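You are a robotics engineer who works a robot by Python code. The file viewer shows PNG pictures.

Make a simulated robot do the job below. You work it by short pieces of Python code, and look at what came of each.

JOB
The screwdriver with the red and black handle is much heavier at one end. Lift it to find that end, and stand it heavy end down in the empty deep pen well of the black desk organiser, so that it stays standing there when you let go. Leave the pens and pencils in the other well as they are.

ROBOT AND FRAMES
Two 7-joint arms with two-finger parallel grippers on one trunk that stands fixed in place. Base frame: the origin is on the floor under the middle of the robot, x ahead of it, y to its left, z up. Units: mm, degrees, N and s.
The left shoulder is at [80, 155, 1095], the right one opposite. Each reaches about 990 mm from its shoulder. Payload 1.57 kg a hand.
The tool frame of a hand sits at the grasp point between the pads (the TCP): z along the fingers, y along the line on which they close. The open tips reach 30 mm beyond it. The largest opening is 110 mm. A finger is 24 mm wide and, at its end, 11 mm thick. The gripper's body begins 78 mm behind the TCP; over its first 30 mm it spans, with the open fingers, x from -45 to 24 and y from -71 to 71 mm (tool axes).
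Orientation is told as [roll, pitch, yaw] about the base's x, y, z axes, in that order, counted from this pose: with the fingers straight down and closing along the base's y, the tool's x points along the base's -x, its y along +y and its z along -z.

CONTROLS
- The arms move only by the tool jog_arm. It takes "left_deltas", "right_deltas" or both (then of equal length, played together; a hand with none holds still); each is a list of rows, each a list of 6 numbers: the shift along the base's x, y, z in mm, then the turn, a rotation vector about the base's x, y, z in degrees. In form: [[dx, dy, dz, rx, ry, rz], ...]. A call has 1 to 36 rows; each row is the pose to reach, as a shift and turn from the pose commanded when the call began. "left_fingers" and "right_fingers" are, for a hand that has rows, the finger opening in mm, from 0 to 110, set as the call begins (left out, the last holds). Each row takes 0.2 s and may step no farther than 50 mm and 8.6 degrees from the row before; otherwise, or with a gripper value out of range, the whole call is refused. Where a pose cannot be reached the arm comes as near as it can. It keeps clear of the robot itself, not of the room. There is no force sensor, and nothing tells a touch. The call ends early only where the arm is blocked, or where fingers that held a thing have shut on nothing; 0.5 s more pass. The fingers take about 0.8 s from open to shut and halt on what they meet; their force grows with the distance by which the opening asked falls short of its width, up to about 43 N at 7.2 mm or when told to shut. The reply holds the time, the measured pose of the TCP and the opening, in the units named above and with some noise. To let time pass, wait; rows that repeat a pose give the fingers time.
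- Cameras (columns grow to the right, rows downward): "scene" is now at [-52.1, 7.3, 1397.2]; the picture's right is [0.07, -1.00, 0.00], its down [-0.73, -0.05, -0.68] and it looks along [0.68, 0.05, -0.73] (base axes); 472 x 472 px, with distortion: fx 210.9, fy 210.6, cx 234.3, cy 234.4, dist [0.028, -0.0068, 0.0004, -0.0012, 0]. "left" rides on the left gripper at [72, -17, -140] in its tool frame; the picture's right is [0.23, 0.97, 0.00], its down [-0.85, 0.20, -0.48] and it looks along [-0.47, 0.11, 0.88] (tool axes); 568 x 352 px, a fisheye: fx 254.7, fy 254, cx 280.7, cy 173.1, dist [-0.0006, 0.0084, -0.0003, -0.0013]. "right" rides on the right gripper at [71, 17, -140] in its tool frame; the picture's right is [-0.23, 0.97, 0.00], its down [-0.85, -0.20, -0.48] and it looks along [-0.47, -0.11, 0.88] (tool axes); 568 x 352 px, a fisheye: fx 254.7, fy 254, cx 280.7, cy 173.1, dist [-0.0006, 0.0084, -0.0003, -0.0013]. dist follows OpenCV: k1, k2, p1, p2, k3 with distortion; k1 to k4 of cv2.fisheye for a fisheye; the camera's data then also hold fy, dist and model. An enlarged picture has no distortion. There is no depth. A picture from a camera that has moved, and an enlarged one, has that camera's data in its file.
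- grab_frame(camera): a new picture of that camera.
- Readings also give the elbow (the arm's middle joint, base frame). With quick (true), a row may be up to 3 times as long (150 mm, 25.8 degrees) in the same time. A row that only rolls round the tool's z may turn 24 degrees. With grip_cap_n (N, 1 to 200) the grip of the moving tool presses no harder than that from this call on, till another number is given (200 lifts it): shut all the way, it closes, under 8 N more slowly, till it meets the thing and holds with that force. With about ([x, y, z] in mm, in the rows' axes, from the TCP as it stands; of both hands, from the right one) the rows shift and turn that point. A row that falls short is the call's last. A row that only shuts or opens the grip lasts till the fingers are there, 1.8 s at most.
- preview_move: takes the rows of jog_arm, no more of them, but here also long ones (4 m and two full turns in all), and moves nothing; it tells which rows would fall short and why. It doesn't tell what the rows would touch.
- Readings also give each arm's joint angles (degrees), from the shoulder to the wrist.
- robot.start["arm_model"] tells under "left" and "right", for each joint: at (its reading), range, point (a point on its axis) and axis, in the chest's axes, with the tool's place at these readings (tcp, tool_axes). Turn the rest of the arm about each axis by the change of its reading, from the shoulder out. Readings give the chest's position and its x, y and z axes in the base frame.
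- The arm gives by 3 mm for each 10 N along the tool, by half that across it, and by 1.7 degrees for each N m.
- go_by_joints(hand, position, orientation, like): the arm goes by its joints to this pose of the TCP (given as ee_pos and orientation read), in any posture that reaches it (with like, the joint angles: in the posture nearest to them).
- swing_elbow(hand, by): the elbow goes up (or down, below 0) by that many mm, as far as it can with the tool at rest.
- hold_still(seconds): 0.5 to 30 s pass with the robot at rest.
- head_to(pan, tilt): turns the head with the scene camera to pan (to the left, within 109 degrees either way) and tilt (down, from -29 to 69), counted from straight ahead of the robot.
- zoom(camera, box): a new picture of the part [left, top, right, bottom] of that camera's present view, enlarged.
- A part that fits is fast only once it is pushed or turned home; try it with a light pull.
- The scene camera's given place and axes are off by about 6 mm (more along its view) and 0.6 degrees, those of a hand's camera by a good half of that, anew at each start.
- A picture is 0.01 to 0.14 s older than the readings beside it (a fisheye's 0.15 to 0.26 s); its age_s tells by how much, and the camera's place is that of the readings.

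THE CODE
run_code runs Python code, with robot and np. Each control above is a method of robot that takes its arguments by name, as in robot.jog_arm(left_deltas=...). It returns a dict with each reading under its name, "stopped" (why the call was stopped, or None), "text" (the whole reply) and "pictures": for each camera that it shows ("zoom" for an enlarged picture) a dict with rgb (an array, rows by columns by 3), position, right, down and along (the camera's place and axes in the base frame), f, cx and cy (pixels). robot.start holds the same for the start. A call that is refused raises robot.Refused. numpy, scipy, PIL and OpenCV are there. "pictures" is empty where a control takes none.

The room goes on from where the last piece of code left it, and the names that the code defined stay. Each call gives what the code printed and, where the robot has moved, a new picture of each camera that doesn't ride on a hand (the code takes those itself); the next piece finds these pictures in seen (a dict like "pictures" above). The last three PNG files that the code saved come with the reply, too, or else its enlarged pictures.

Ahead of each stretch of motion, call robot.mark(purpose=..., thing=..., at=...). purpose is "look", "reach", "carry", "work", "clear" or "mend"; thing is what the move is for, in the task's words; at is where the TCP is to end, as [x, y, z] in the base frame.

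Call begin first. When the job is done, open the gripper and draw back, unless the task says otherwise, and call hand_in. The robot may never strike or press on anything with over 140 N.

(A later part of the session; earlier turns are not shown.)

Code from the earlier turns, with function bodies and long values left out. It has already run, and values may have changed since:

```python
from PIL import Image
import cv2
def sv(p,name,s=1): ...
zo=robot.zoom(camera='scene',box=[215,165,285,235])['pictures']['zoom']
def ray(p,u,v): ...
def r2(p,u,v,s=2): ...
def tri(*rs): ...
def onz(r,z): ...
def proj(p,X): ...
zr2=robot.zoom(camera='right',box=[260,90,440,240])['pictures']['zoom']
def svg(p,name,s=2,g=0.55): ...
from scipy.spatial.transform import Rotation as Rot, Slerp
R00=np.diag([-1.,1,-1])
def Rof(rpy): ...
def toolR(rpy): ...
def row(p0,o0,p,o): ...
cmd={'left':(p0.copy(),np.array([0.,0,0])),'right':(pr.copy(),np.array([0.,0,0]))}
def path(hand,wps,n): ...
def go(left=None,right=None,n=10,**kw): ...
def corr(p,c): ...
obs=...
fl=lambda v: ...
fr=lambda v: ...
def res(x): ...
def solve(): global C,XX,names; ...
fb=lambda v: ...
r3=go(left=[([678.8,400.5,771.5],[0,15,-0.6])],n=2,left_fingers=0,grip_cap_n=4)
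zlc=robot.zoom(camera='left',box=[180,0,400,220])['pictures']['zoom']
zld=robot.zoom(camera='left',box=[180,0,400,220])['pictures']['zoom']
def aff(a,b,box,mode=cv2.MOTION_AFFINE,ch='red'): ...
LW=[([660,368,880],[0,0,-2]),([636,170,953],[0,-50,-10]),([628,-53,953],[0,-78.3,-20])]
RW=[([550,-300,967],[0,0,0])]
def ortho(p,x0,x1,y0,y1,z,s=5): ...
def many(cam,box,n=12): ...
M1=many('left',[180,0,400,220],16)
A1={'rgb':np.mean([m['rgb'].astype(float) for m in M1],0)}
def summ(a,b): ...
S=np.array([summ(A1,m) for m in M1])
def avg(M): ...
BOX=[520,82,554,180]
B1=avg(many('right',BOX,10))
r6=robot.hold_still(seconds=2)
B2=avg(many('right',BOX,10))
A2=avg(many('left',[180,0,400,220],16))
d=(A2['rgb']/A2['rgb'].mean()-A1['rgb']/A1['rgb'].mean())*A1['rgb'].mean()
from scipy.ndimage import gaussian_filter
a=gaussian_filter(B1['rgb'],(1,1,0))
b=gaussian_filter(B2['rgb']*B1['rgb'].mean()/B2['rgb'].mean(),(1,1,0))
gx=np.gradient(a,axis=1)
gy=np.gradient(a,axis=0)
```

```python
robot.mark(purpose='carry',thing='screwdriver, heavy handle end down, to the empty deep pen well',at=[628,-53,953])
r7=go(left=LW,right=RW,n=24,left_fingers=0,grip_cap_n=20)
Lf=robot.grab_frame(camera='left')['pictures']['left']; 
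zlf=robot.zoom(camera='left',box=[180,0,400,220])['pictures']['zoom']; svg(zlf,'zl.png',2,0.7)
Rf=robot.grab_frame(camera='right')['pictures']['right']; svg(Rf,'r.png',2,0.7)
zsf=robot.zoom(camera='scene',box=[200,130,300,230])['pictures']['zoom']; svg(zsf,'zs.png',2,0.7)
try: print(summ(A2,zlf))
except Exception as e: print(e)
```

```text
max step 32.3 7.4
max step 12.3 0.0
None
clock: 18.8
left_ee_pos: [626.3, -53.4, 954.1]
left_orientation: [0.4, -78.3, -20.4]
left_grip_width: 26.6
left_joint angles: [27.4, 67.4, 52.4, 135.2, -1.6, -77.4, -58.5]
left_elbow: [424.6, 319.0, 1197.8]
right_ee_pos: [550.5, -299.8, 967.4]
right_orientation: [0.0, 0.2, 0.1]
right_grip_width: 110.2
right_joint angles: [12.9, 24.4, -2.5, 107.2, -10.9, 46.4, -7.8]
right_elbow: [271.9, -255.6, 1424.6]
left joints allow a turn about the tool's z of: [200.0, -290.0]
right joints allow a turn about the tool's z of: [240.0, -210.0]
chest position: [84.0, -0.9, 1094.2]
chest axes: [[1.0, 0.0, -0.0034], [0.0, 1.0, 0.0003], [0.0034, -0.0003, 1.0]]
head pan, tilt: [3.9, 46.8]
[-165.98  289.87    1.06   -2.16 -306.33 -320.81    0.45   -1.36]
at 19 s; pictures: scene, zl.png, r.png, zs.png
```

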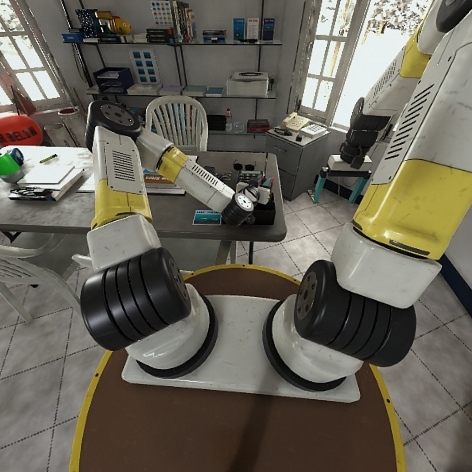

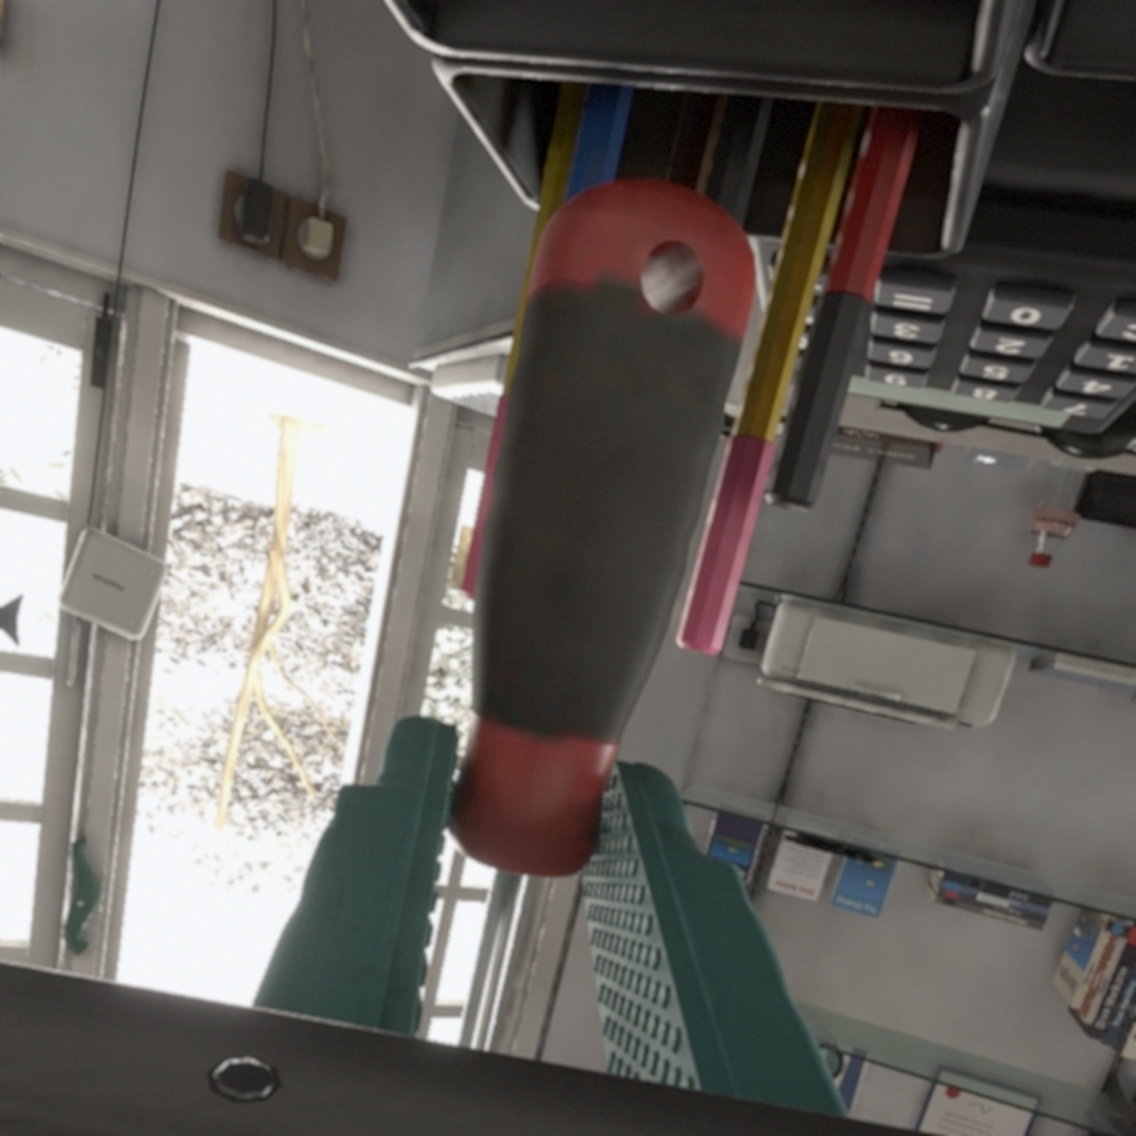

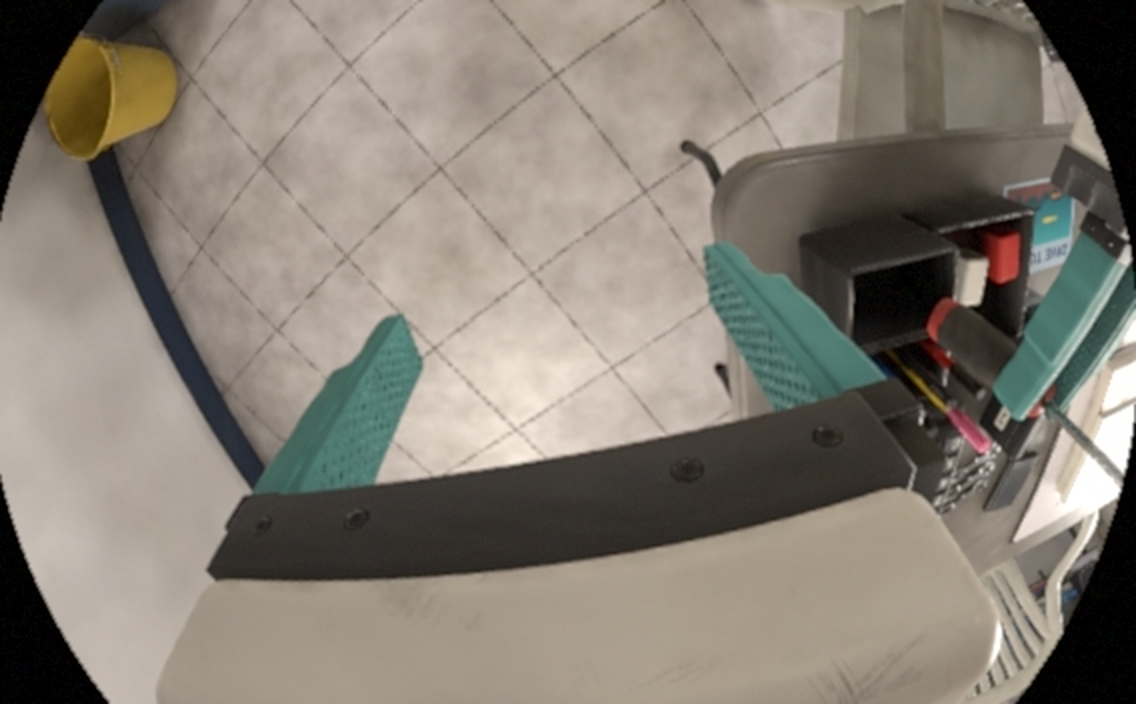

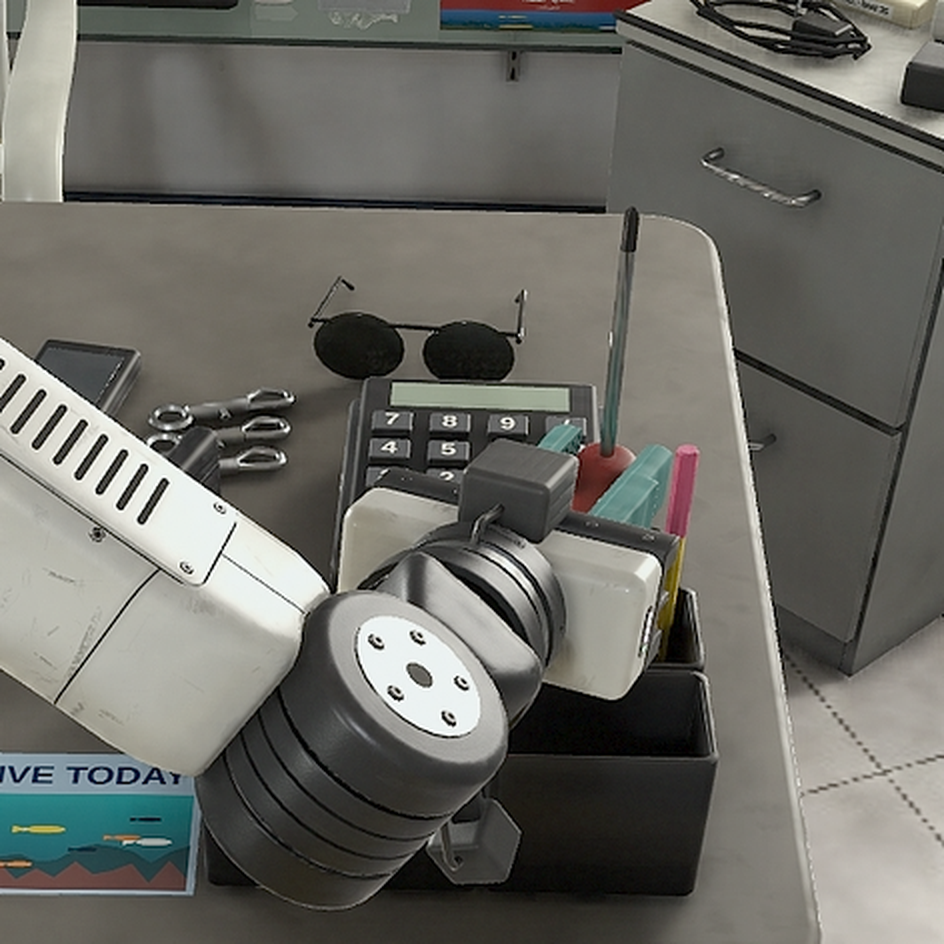

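```python
zlg=robot.zoom(camera='left',box=[220,0,420,40])['pictures']['zoom']; svg(zlg,'zl.png',2,0.6)
zrg=robot.zoom(camera='right',box=[395,95,505,205])['pictures']['zoom']; svg(zrg,'zr.png',2,0.6)
zrh=robot.zoom(camera='right',box=[455,140,535,225])['pictures']['zoom']; svg(zrh,'zr2.png',2,0.6)
print(zlg['f'],zrg['f'],zrh['f'])
```

```text
550.2 729.7 753.2
at 19 s; pictures: zl.png, zr.png, zr2.png
```

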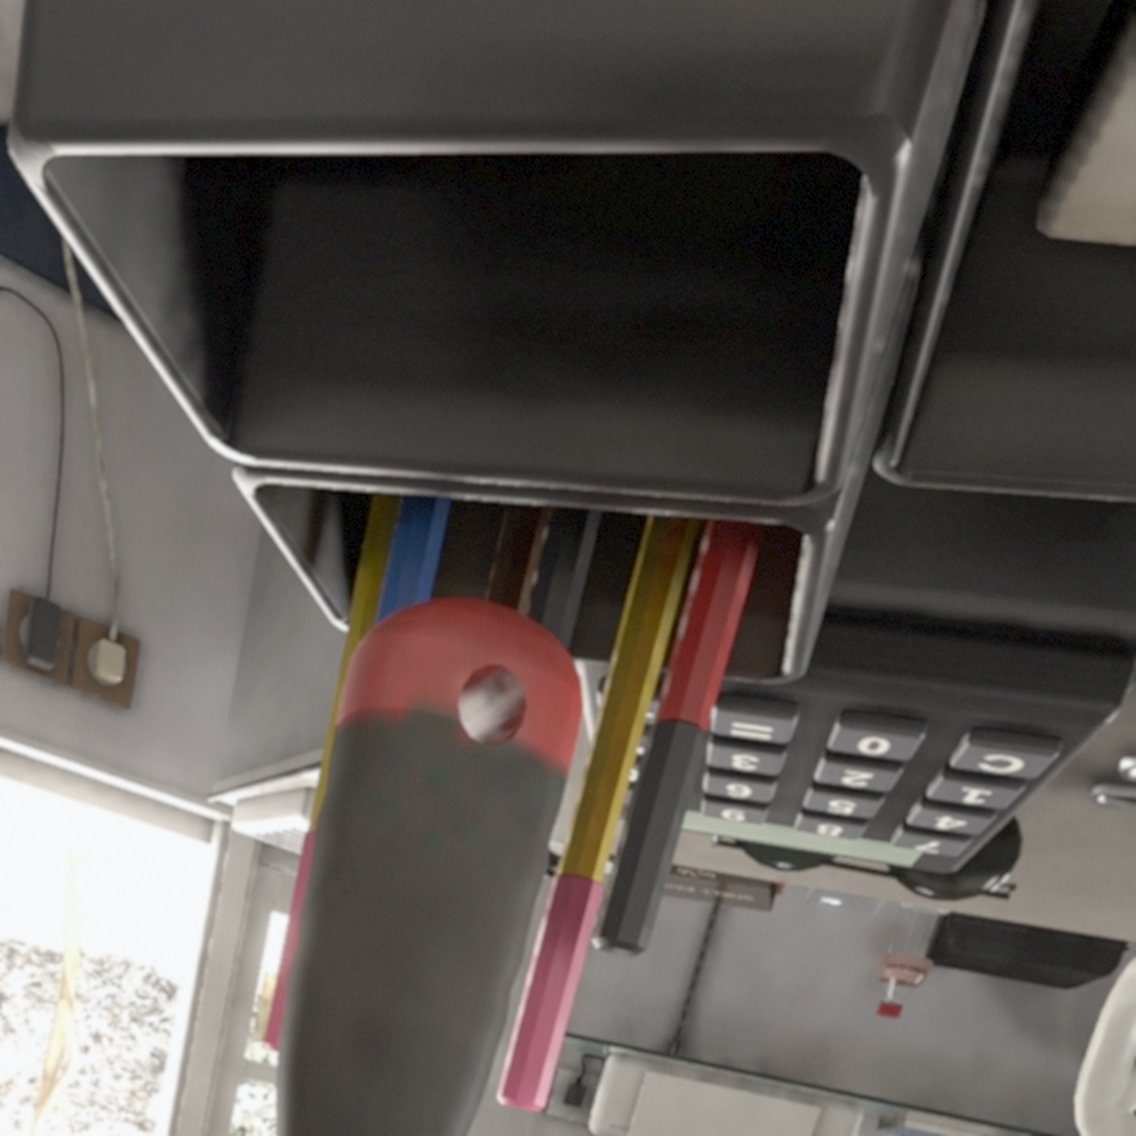

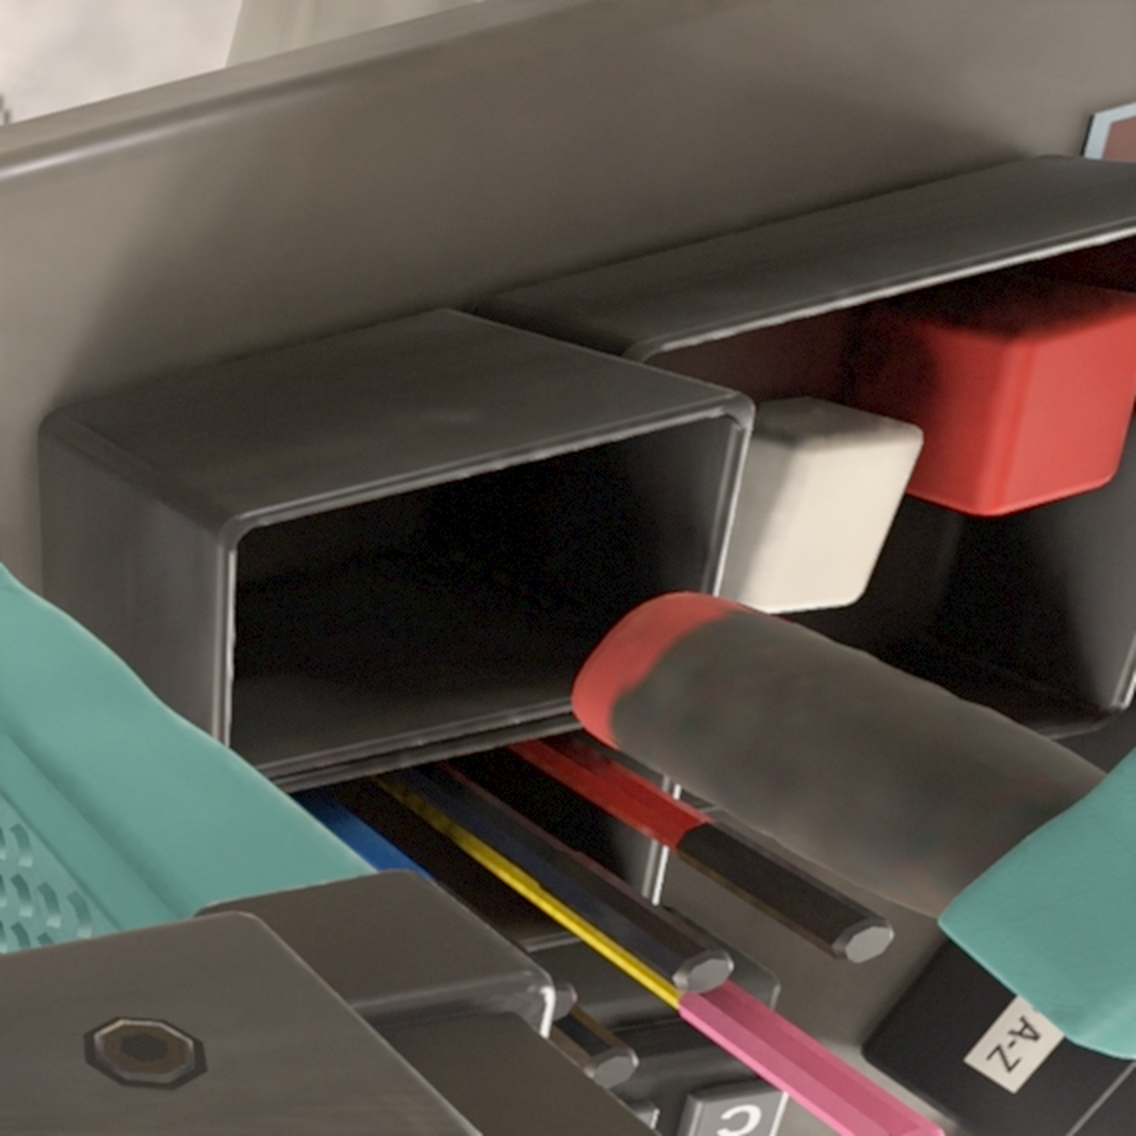

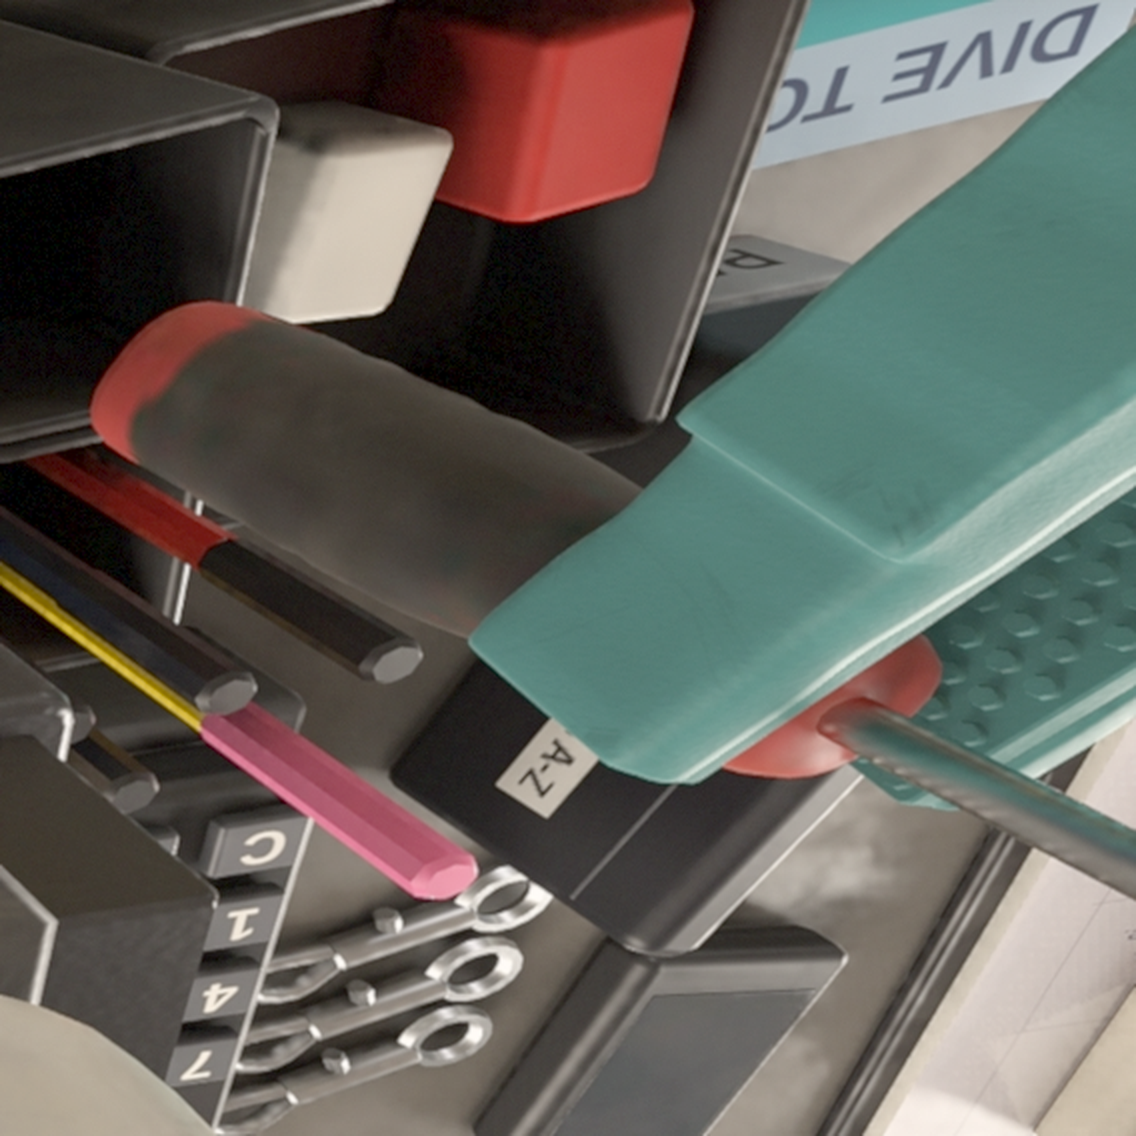

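```python
for k in ('w_nr','w_nl','w_fl','w_fr'): obs.pop(k,None)
obs['i_nr']=[('L',zlg,46,160),('R',zrg,240,533),('R',zr2,106,595),('S',zo,814,609)]
obs['i_nl']=[('L',zlg,855,161),('R',zrg,737,420),('R',zr2,497,497),('S',zo,516,605)]
obs['i_fl']=[('L',zlg,812,490),('R',zr2,530,702),('S',zo,511,491)]
obs['i_fr']=[('L',zlg,232,447),('R',zr2,166,781),('S',zo,798,494)]
obs['redpen']=[('L',zlg,620,946),('R',zrg,869,942),('R',zrh,398,662)]
obs['pink']=[('L',zlg,521,1104),('R',zrh,445,878)]
obs['sbase']=[('R',zrh,848,725),('S',zsf,608,453)]
P7=np.array(r7['left_ee_pos']);R7=toolR(r7['left_orientation'])
solve()
T7=lambda X:(R7.T@(np.array(X)-P7)).round(1)
print('sbase tool',T7(XX['sbase']))
def plane(p,c,a,b):
    q=corr(p,C[c]);o,d1=r2(q,*a);_,d2=r2(q,*b);n=np.cross(d1,d2);return o,n/np.linalg.norm(n)
def hit(r,pl):
    o,d=r;return o+d*((pl[0]-o)@pl[1])/(d@pl[1])
def mid(p,c,a,b):
    q=corr(p,C[c]);o,d1=r2(q,*a);_,d2=r2(q,*b);d=d1+d2;return o,d/np.linalg.norm(d)
plR=plane(zrh,2,(852,727),(1130,855)); plS=plane(zsf,0,(608,450),(631,215))
ax=np.cross(plR[1],plS[1]);ax/=np.linalg.norm(ax)*np.sign(ax[2]);print('shaft axis',ax.round(3).tolist(),(R7.T@ax).round(3).tolist())
tip=hit(r2(corr(zsf,C[0]),632,207),plR);print('tip',tip,T7(tip))
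cap=tri(mid(zlg,1,(337,724),(568,768)),mid(zrg,2,(735,602),(615,748)));print('cap',cap,T7(cap[0]))
a2=tip-cap[0];a2/=np.linalg.norm(a2);print(a2.round(3).tolist())
Pc=np.array(r3['left_ee_pos']);Rc=toolR(r3['left_orientation'])
for nm,X in (('tip',tip),('sbase',XX['sbase']),('cap',cap[0])): print(nm,'on desk',(Pc+Rc@T7(X)).round(1))
print('end',hit(r2(corr(zlg,C[1]),467,597),(cap[0],np.array([R7[0,2],R7[1,2],0]))))
```

```text
[[  3.52   4.04 -11.2   -0.38  -0.12  -0.02]
 [ -1.54   3.02  -0.48  -0.18  -0.19   0.18]
 [  0.9   -3.87   0.99  -0.05  -0.29   0.26]] 32.90604348884771
cnl [593.  235.9 738.9] [0.9 1.  1.1]
cfl [693.1 241.5 740.4] [0.8 1.  1.3]
cnr [599.4 110.  740.8] [0.9 1.1 1.5]
hole [591.3 401.7 769.3] [0.8 0.7 1.2]
tip [775.5 394.1 747.3] [3.1 3.7 3.4]
b_nr [ 614.7 -123.1  741. ] [2.3 1.2 4.3]
b_nl [611.7 -26.7 740.4] [2.1 1.1 3.8]
t_nl [608.6 104.7 787.2] [1.7 1.6 2.8]
i_nr [ 618.2 -120.4  823.9] [0.9 0.7 1. ]
i_nl [615.1 -29.3 823.9] [1.1 0.7 1.2]
i_fl [670.5 -26.7 824.2] [1.8 0.7 1.5]
i_fr [ 672.4 -117.9  825.1] [1.7 0.9 1.4]
redpen [696.3 -37.6 884. ] [1.1 0.8 0.8]
pink [716.8 -50.5 914.2] [1.4 0.8 0.9]
sbase [646.  -62.8 957. ] [1.6 1.5 1.4]
sbase tool [-7.3 -2.1 20.7]
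shaft axis [-0.055, 0.022, 0.998] [-0.966, 0.003, -0.26]
tip [ 640.27  -60.6  1062.02] [-108.8   -1.8   -6.6]
cap (array([644.1, -65.3, 868. ]), [3.2, 3.2]) [80.1 -5.2 37.8]
[-0.02, 0.024, 1.0]
tip on desk [783.4 396.3 748. ]
sbase on desk [678.3 397.4 748.1]
cap on desk [589.5 395.5 754.4]
end [643.91 -65.82 852.8 ]
at 19 s; pictures: none, as the robot has not moved
```

```python
def midplane(p,c,e1,e2):
    o,n1=plane(p,c,*e1);_,n2=plane(p,c,*e2);n=n1+n2;return o,n/np.linalg.norm(n)
hR=midplane(zrh,2,((260,313),(500,415)),((135,462),(400,608)))
hL=midplane(zlg,1,((335,730),(282,1050)),((570,760),(495,1080)))
def atz(p1,p2,z): return np.linalg.solve(np.array([p1[1],p2[1],[0,0,1]]),[p1[0]@p1[1],p2[0]@p2[1],z])
for z in (853,865,905,950): X=atz(hR,hL,z);print('handle',X.round(1),T7(X))
sL=plane(zlf,1,(509,880),(475,1048))
for z in (957,1000,1060): X=atz(plR,sL,z);print('shaft RL',X.round(1),T7(X),'RS',atz(plR,plS,z).round(1))
zri=robot.zoom(camera='right',box=[510,190,568,262])['pictures']['zoom']; svg(zri,'zr.png',2,0.7); print(zri['f'])
zrj=avg(many('right',[420,120,485,185],12)); svg(dict(rgb=np.clip(zrj['rgb']*5,0,255)),'zr2.png',2,0.6)
```

```text
handle [645.5 -64.2 853. ] [94.6 -3.7 41.7]
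handle [645.4 -63.8 865. ] [82.9 -3.3 39.2]
handle [645.4 -62.5 905. ] [43.8 -2.1 30.5]
handle [645.3 -61.  950. ] [-0.1 -0.7 20.9]
shaft RL [645.7 -63.3 957. ] [-7.2 -2.7 20.6] RS [646.1 -62.8 957. ]
shaft RL [ 643.8  -61.7 1000. ] [-48.9  -1.8   9.6] RS [ 643.7  -61.9 1000. ]
shaft RL [ 641.2  -59.5 1060. ] [-107.    -0.5   -5.7] RS [ 640.4  -60.6 1060. ]
276.8
at 19 s; pictures: zr.png, zr2.png
```

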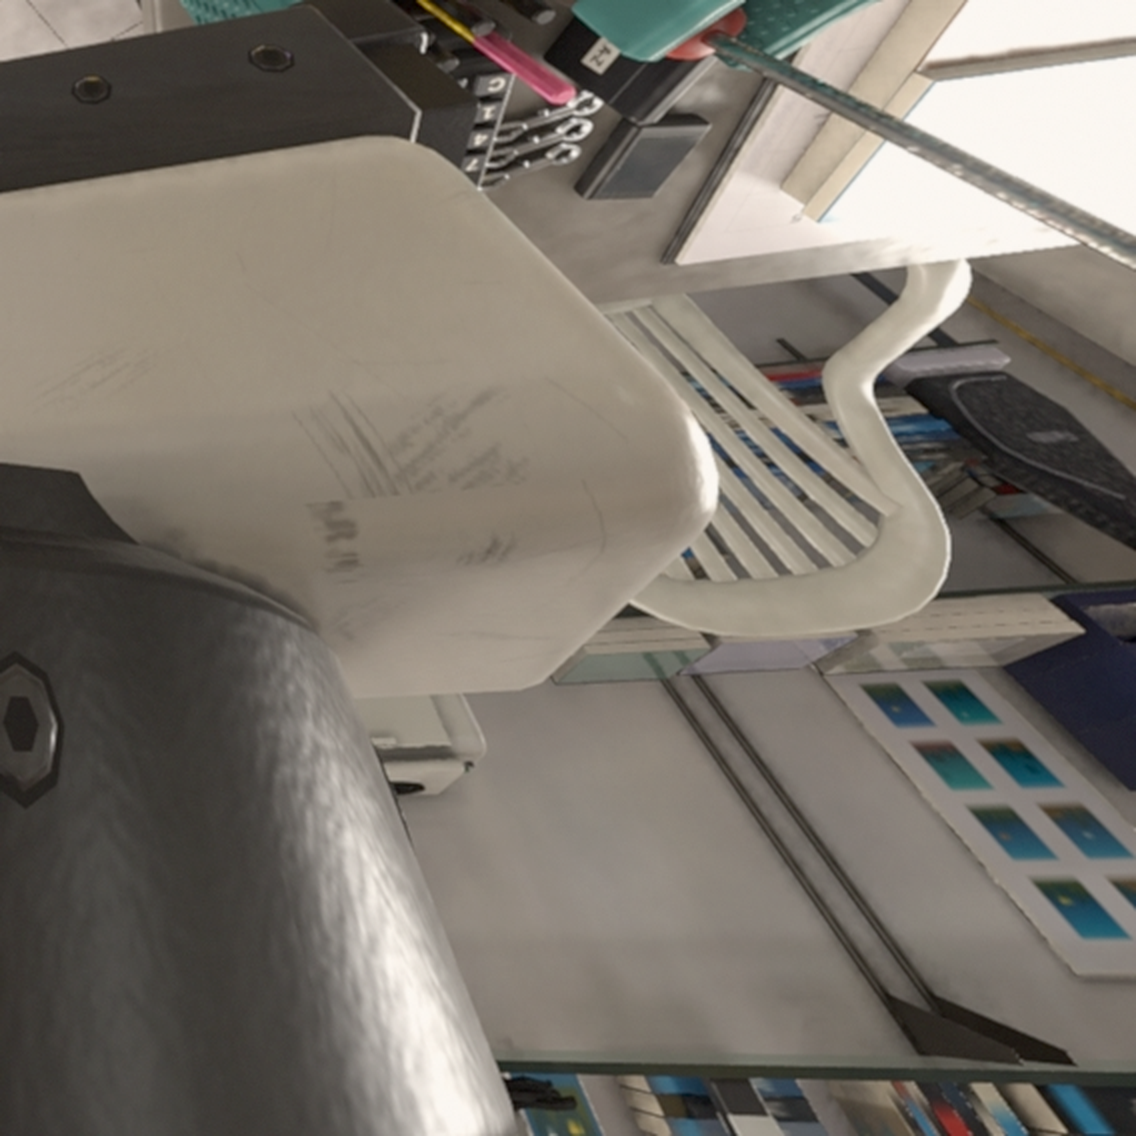

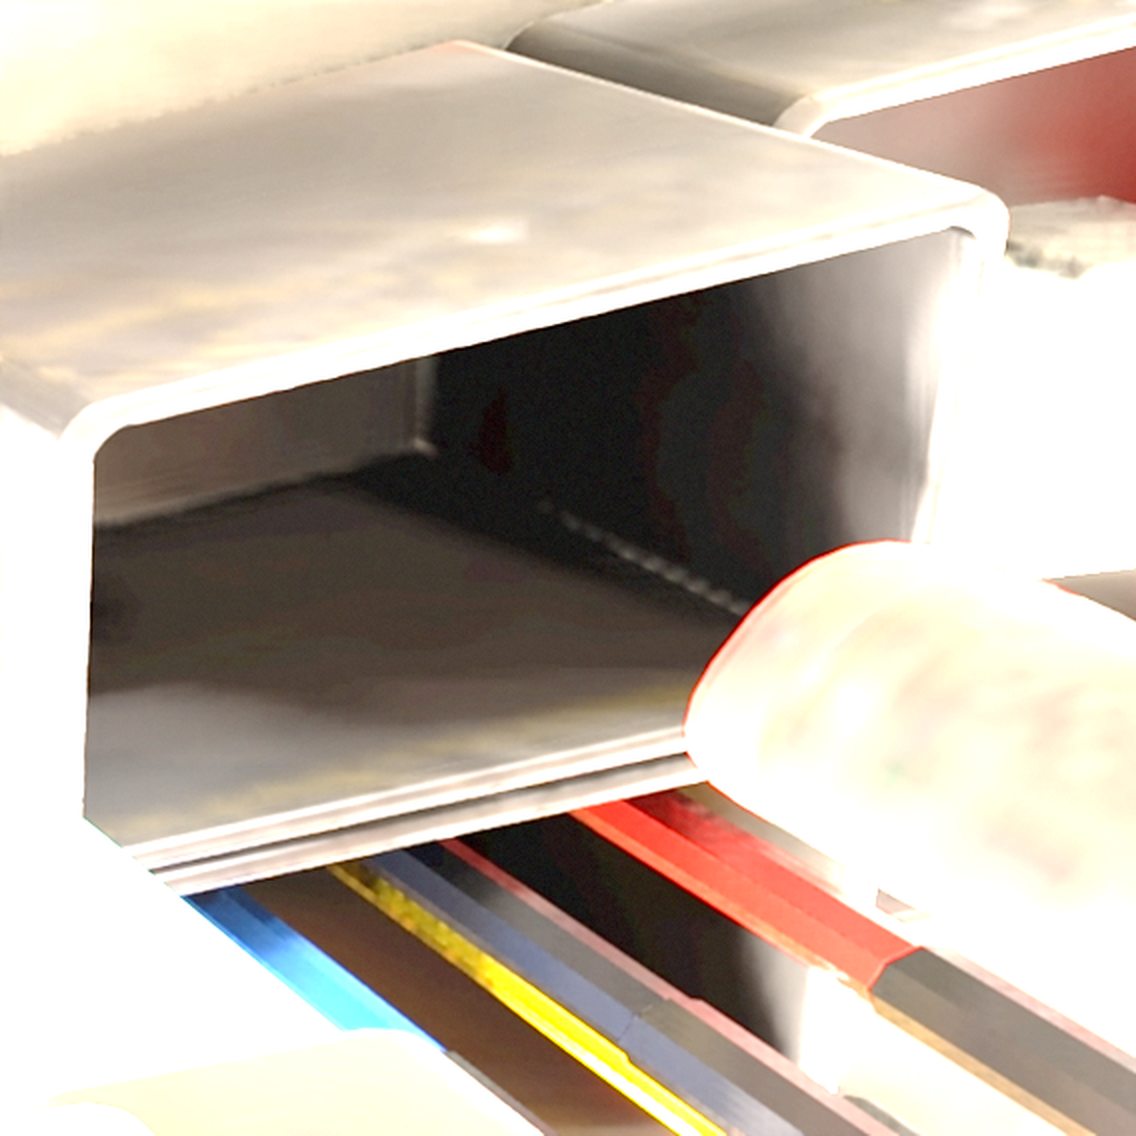

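```python
rr=r2(corr(zrj,C[2]),432,450); print('floor corner',[onz(rr,z) for z in (740,744,748)])
E=np.array([94.6,-3.5,41.7]); Cc=np.array([0,-0.7,20.9]); at=(Cc-E)/np.linalg.norm(Cc-E)
def pose_for(base,lx,ly):
    a=np.array([np.tan(np.radians(lx)),np.tan(np.radians(ly)),1]);a/=np.linalg.norm(a)
    a0=R7@at; v=np.cross(a0,a); Rn=Rot.from_rotvec(v/np.linalg.norm(v)*np.arcsin(np.linalg.norm(v))).as_matrix()@R7
    return np.array(base)-Rn@E, Rot.from_matrix(Rn@R00).as_euler('xyz',degrees=True),Rn
Pf,Of,Rn=pose_for([639.5,-54,745.5],-3.2,4)
print(Pf,Of)
for y in (-25,-13,13,25,33,42):
    print(y,[(Pf+Rn@np.array([12,y,z])).round(1).tolist() for z in (30,10,-10)])
print('wrist',Pf+Rn@[0,0,-243],'cam',Pf+Rn@[72,-17,-140])
cmd['left']=(P7.copy(),np.array(r7['left_orientation']))
Pm,Om,_=pose_for([642,-58,815],-1.5,3)
print(robot.preview_move(left_deltas=path('left',[(Pm,Om),(Pf,Of)],12))['text'])
```

```text
floor corner [array([673.5, -24.7, 740. ]), array([671.3, -27.5, 744. ]), array([669.2, -30.3, 748. ])]
[614.91 -39.48 844.92] [ -7.19 -81.9  -12.83]
-25 [[632.6, -72.8, 829.3], [614.0, -66.0, 832.1], [595.4, -59.2, 834.9]]
-13 [[636.7, -61.5, 829.1], [618.1, -54.7, 831.9], [599.5, -47.9, 834.7]]
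13 [[645.6, -37.1, 828.6], [627.0, -30.3, 831.4], [608.4, -23.5, 834.2]]
25 [[649.7, -25.8, 828.4], [631.1, -19.0, 831.2], [612.5, -12.2, 834.0]]
33 [[652.4, -18.3, 828.3], [633.8, -11.5, 831.1], [615.2, -4.7, 833.9]]
42 [[655.5, -9.8, 828.1], [636.9, -3.0, 830.9], [618.3, 3.8, 833.7]]
wrist [388.94  43.18 878.88] cam [469.03  -5.58 793.5 ]
max step 13.7 0.5
every row is in reach
at 19 s; pictures: scene
```

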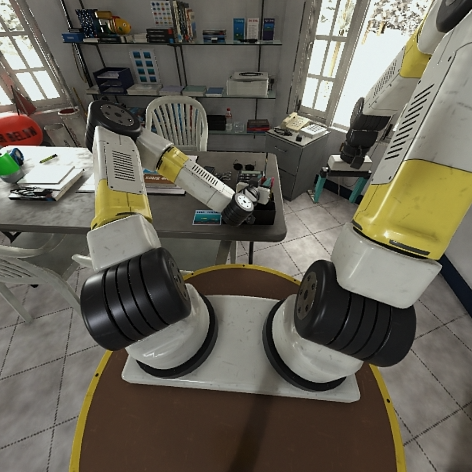

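```python
robot.mark(purpose='carry',thing='screwdriver, heavy handle end down, into the empty deep pen well',at=Pf.round(1).tolist())
r8=go(left=[(Pm,Om),(Pf,Of)],n=12)
zlh=robot.zoom(camera='left',box=[180,20,400,240])['pictures']['zoom']; svg(zlh,'zl.png',2,0.6)
zrk=avg(many('right',[395,95,505,205],6)); svg(zrk,'zr.png',2,0.5)
zsh=robot.zoom(camera='scene',box=[215,165,285,235])['pictures']['zoom']; svg(zsh,'zs.png',2,0.6)
```

```text
max step 13.7 0.5
None
clock: 21.6
left_ee_pos: [614.3, -38.6, 845.0]
left_orientation: [-8.8, -81.9, -11.4]
left_grip_width: 25.5
left_joint angles: [28.2, 82.7, 39.3, 129.1, -22.5, -83.4, -55.5]
left_elbow: [437.5, 321.3, 1087.6]
right_ee_pos: [550.6, -299.3, 967.6]
right_orientation: [0.0, 0.2, 0.1]
right_grip_width: 110.2
right_joint angles: [12.9, 24.4, -2.5, 107.2, -10.9, 46.5, -7.7]
right_elbow: [270.9, -255.9, 1423.4]
left joints allow a turn about the tool's z of: [220.0, -270.0]
chest position: [83.9, -0.8, 1094.2]
chest axes: [[1.0, 0.0, -0.0034], [0.0, 1.0, 0.0002], [0.0034, -0.0002, 1.0]]
head pan, tilt: [3.9, 46.8]
at 22 s; pictures: scene, zl.png, zr.png, zs.png
```

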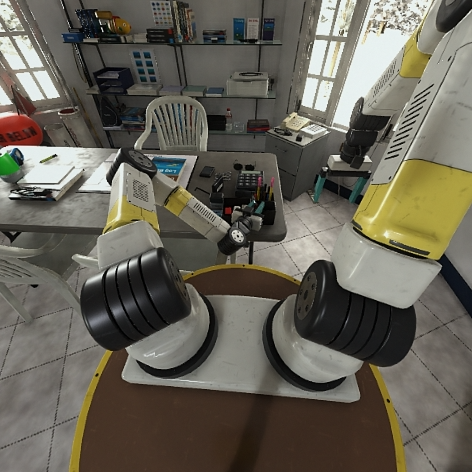

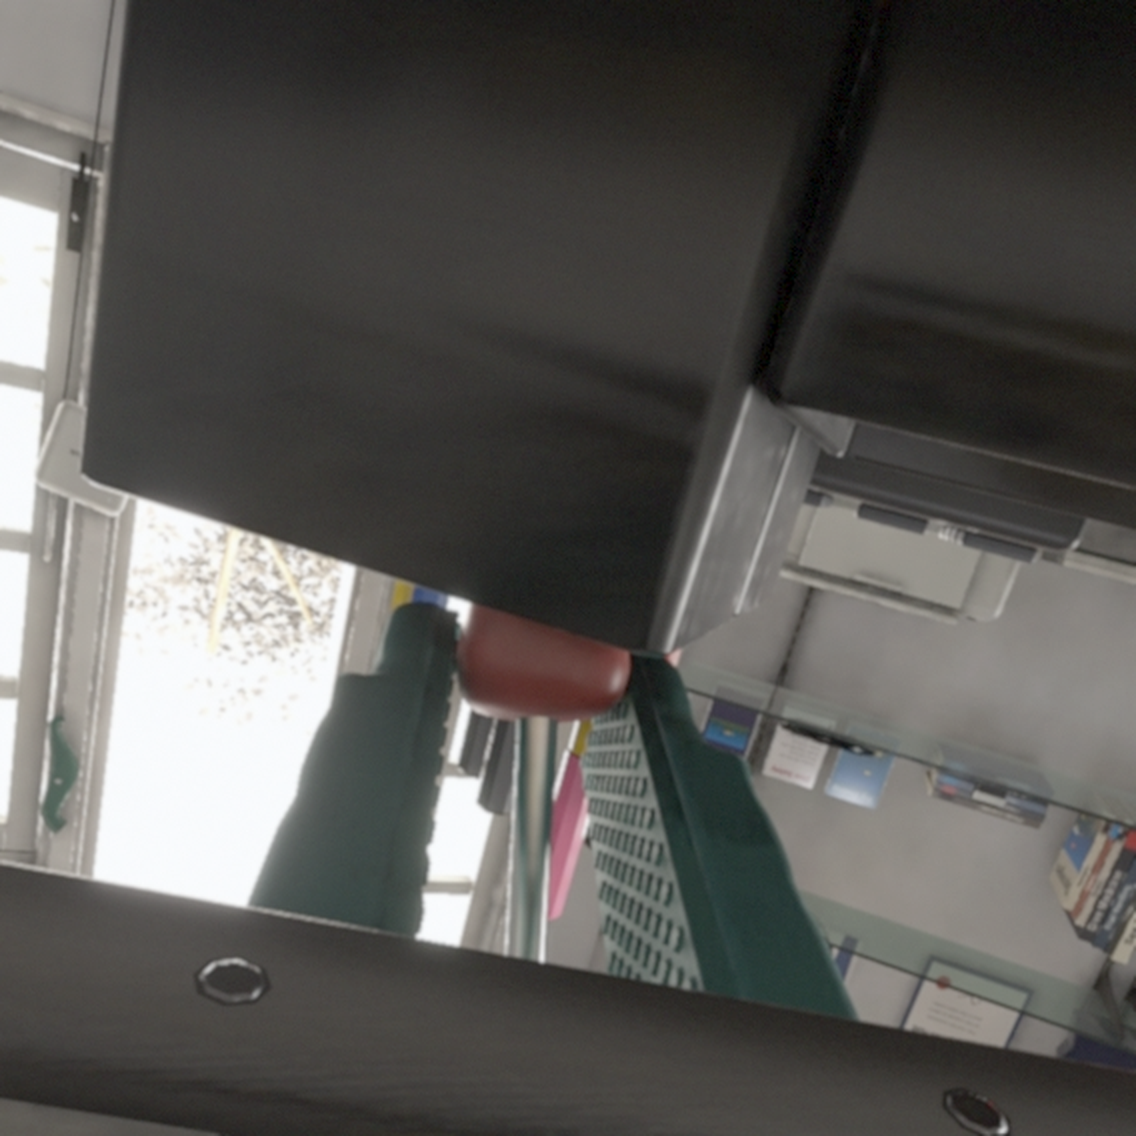

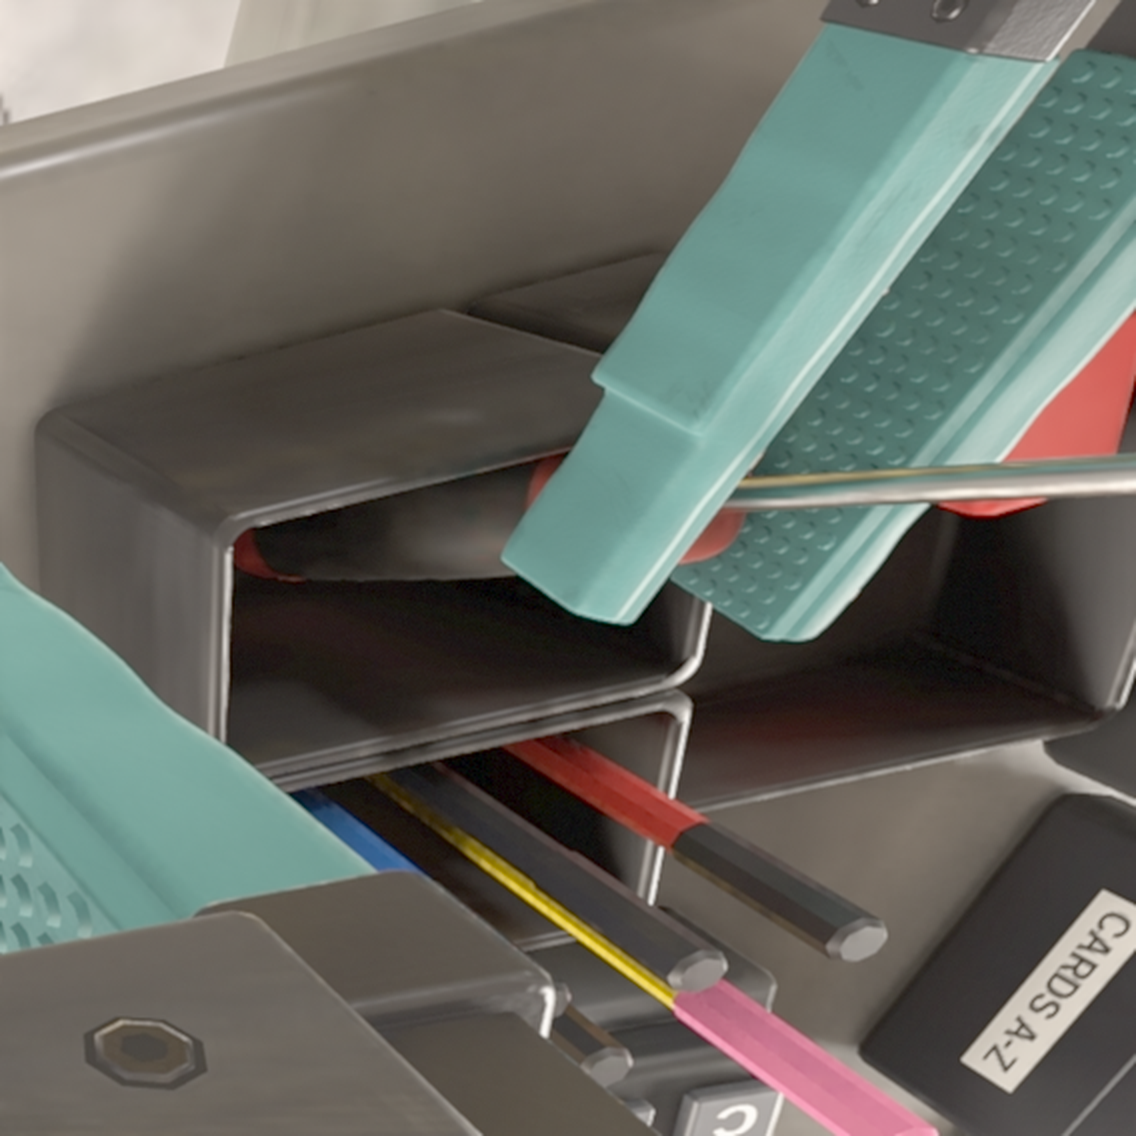

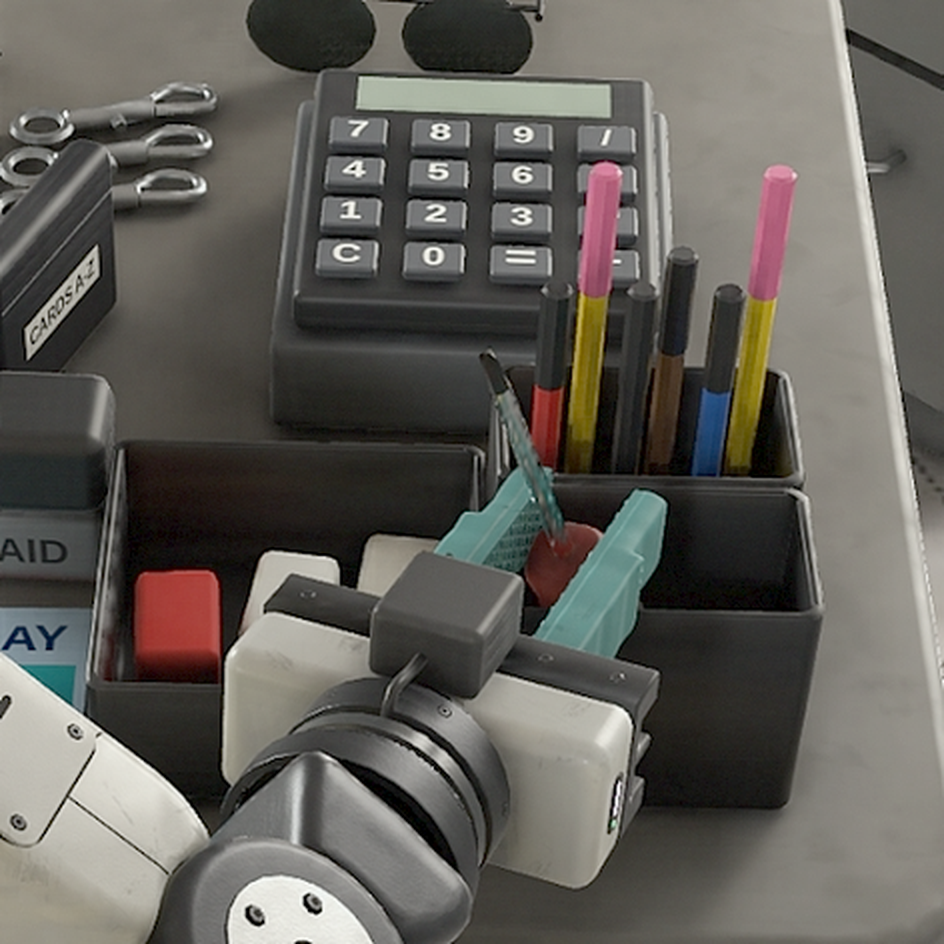

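```python
P8=np.array(r8['left_ee_pos']);R8=toolR(r8['left_orientation']);T8=lambda X:(R8.T@(np.array(X)-P8)).round(1)
pR=plane(zrk,2,(745,493),(1130,475)); pS=plane(zsh,0,(563,548),(487,355)); pL=plane(zlh,1,(537,722),(526,955))
tip=hit(r2(corr(zsh,C[0]),486,350),pR); sb=hit(r2(corr(zsh,C[0]),564,550),pR)
a=(tip-sb);print(np.linalg.norm(a));a/=np.linalg.norm(a)
print('tip',tip,'sbase',sb,T8(sb),'axis',a.round(3).tolist(),np.degrees(np.arccos(a[2])),'end',sb-104*a)
for z in (845,900,945): print(atz(pR,pL,z),atz(pR,pS,z))
zrl=avg(many('right',[420,110,485,175],12)); svg(dict(rgb=np.clip(zrl['rgb']*2,0,255)),'zr2.png',2,0.5)
zsi=avg(many('scene',[243,188,273,218],6)); svg(zsi,'zs.png',2,0.55)
zli=avg(many('left',[250,110,320,180],6)); svg(zli,'zl.png',2,0.55)
```

```text
104.31552065511875
tip [591.55 -14.22 934.27] sbase [622.8  -43.03 839.01] [ 4.6 -1.1 10.3] axis [-0.3, 0.276, 0.913] 24.04810881502649 end [653.96 -71.76 744.03]
[620.73 -41.8  845.  ] [620.85 -41.14 845.  ]
[602.79 -24.58 900.  ] [602.83 -24.38 900.  ]
[588.12 -10.5  945.  ] [588.09 -10.66 945.  ]
at 22 s; pictures: zr2.png, zs.png, zl.png
```

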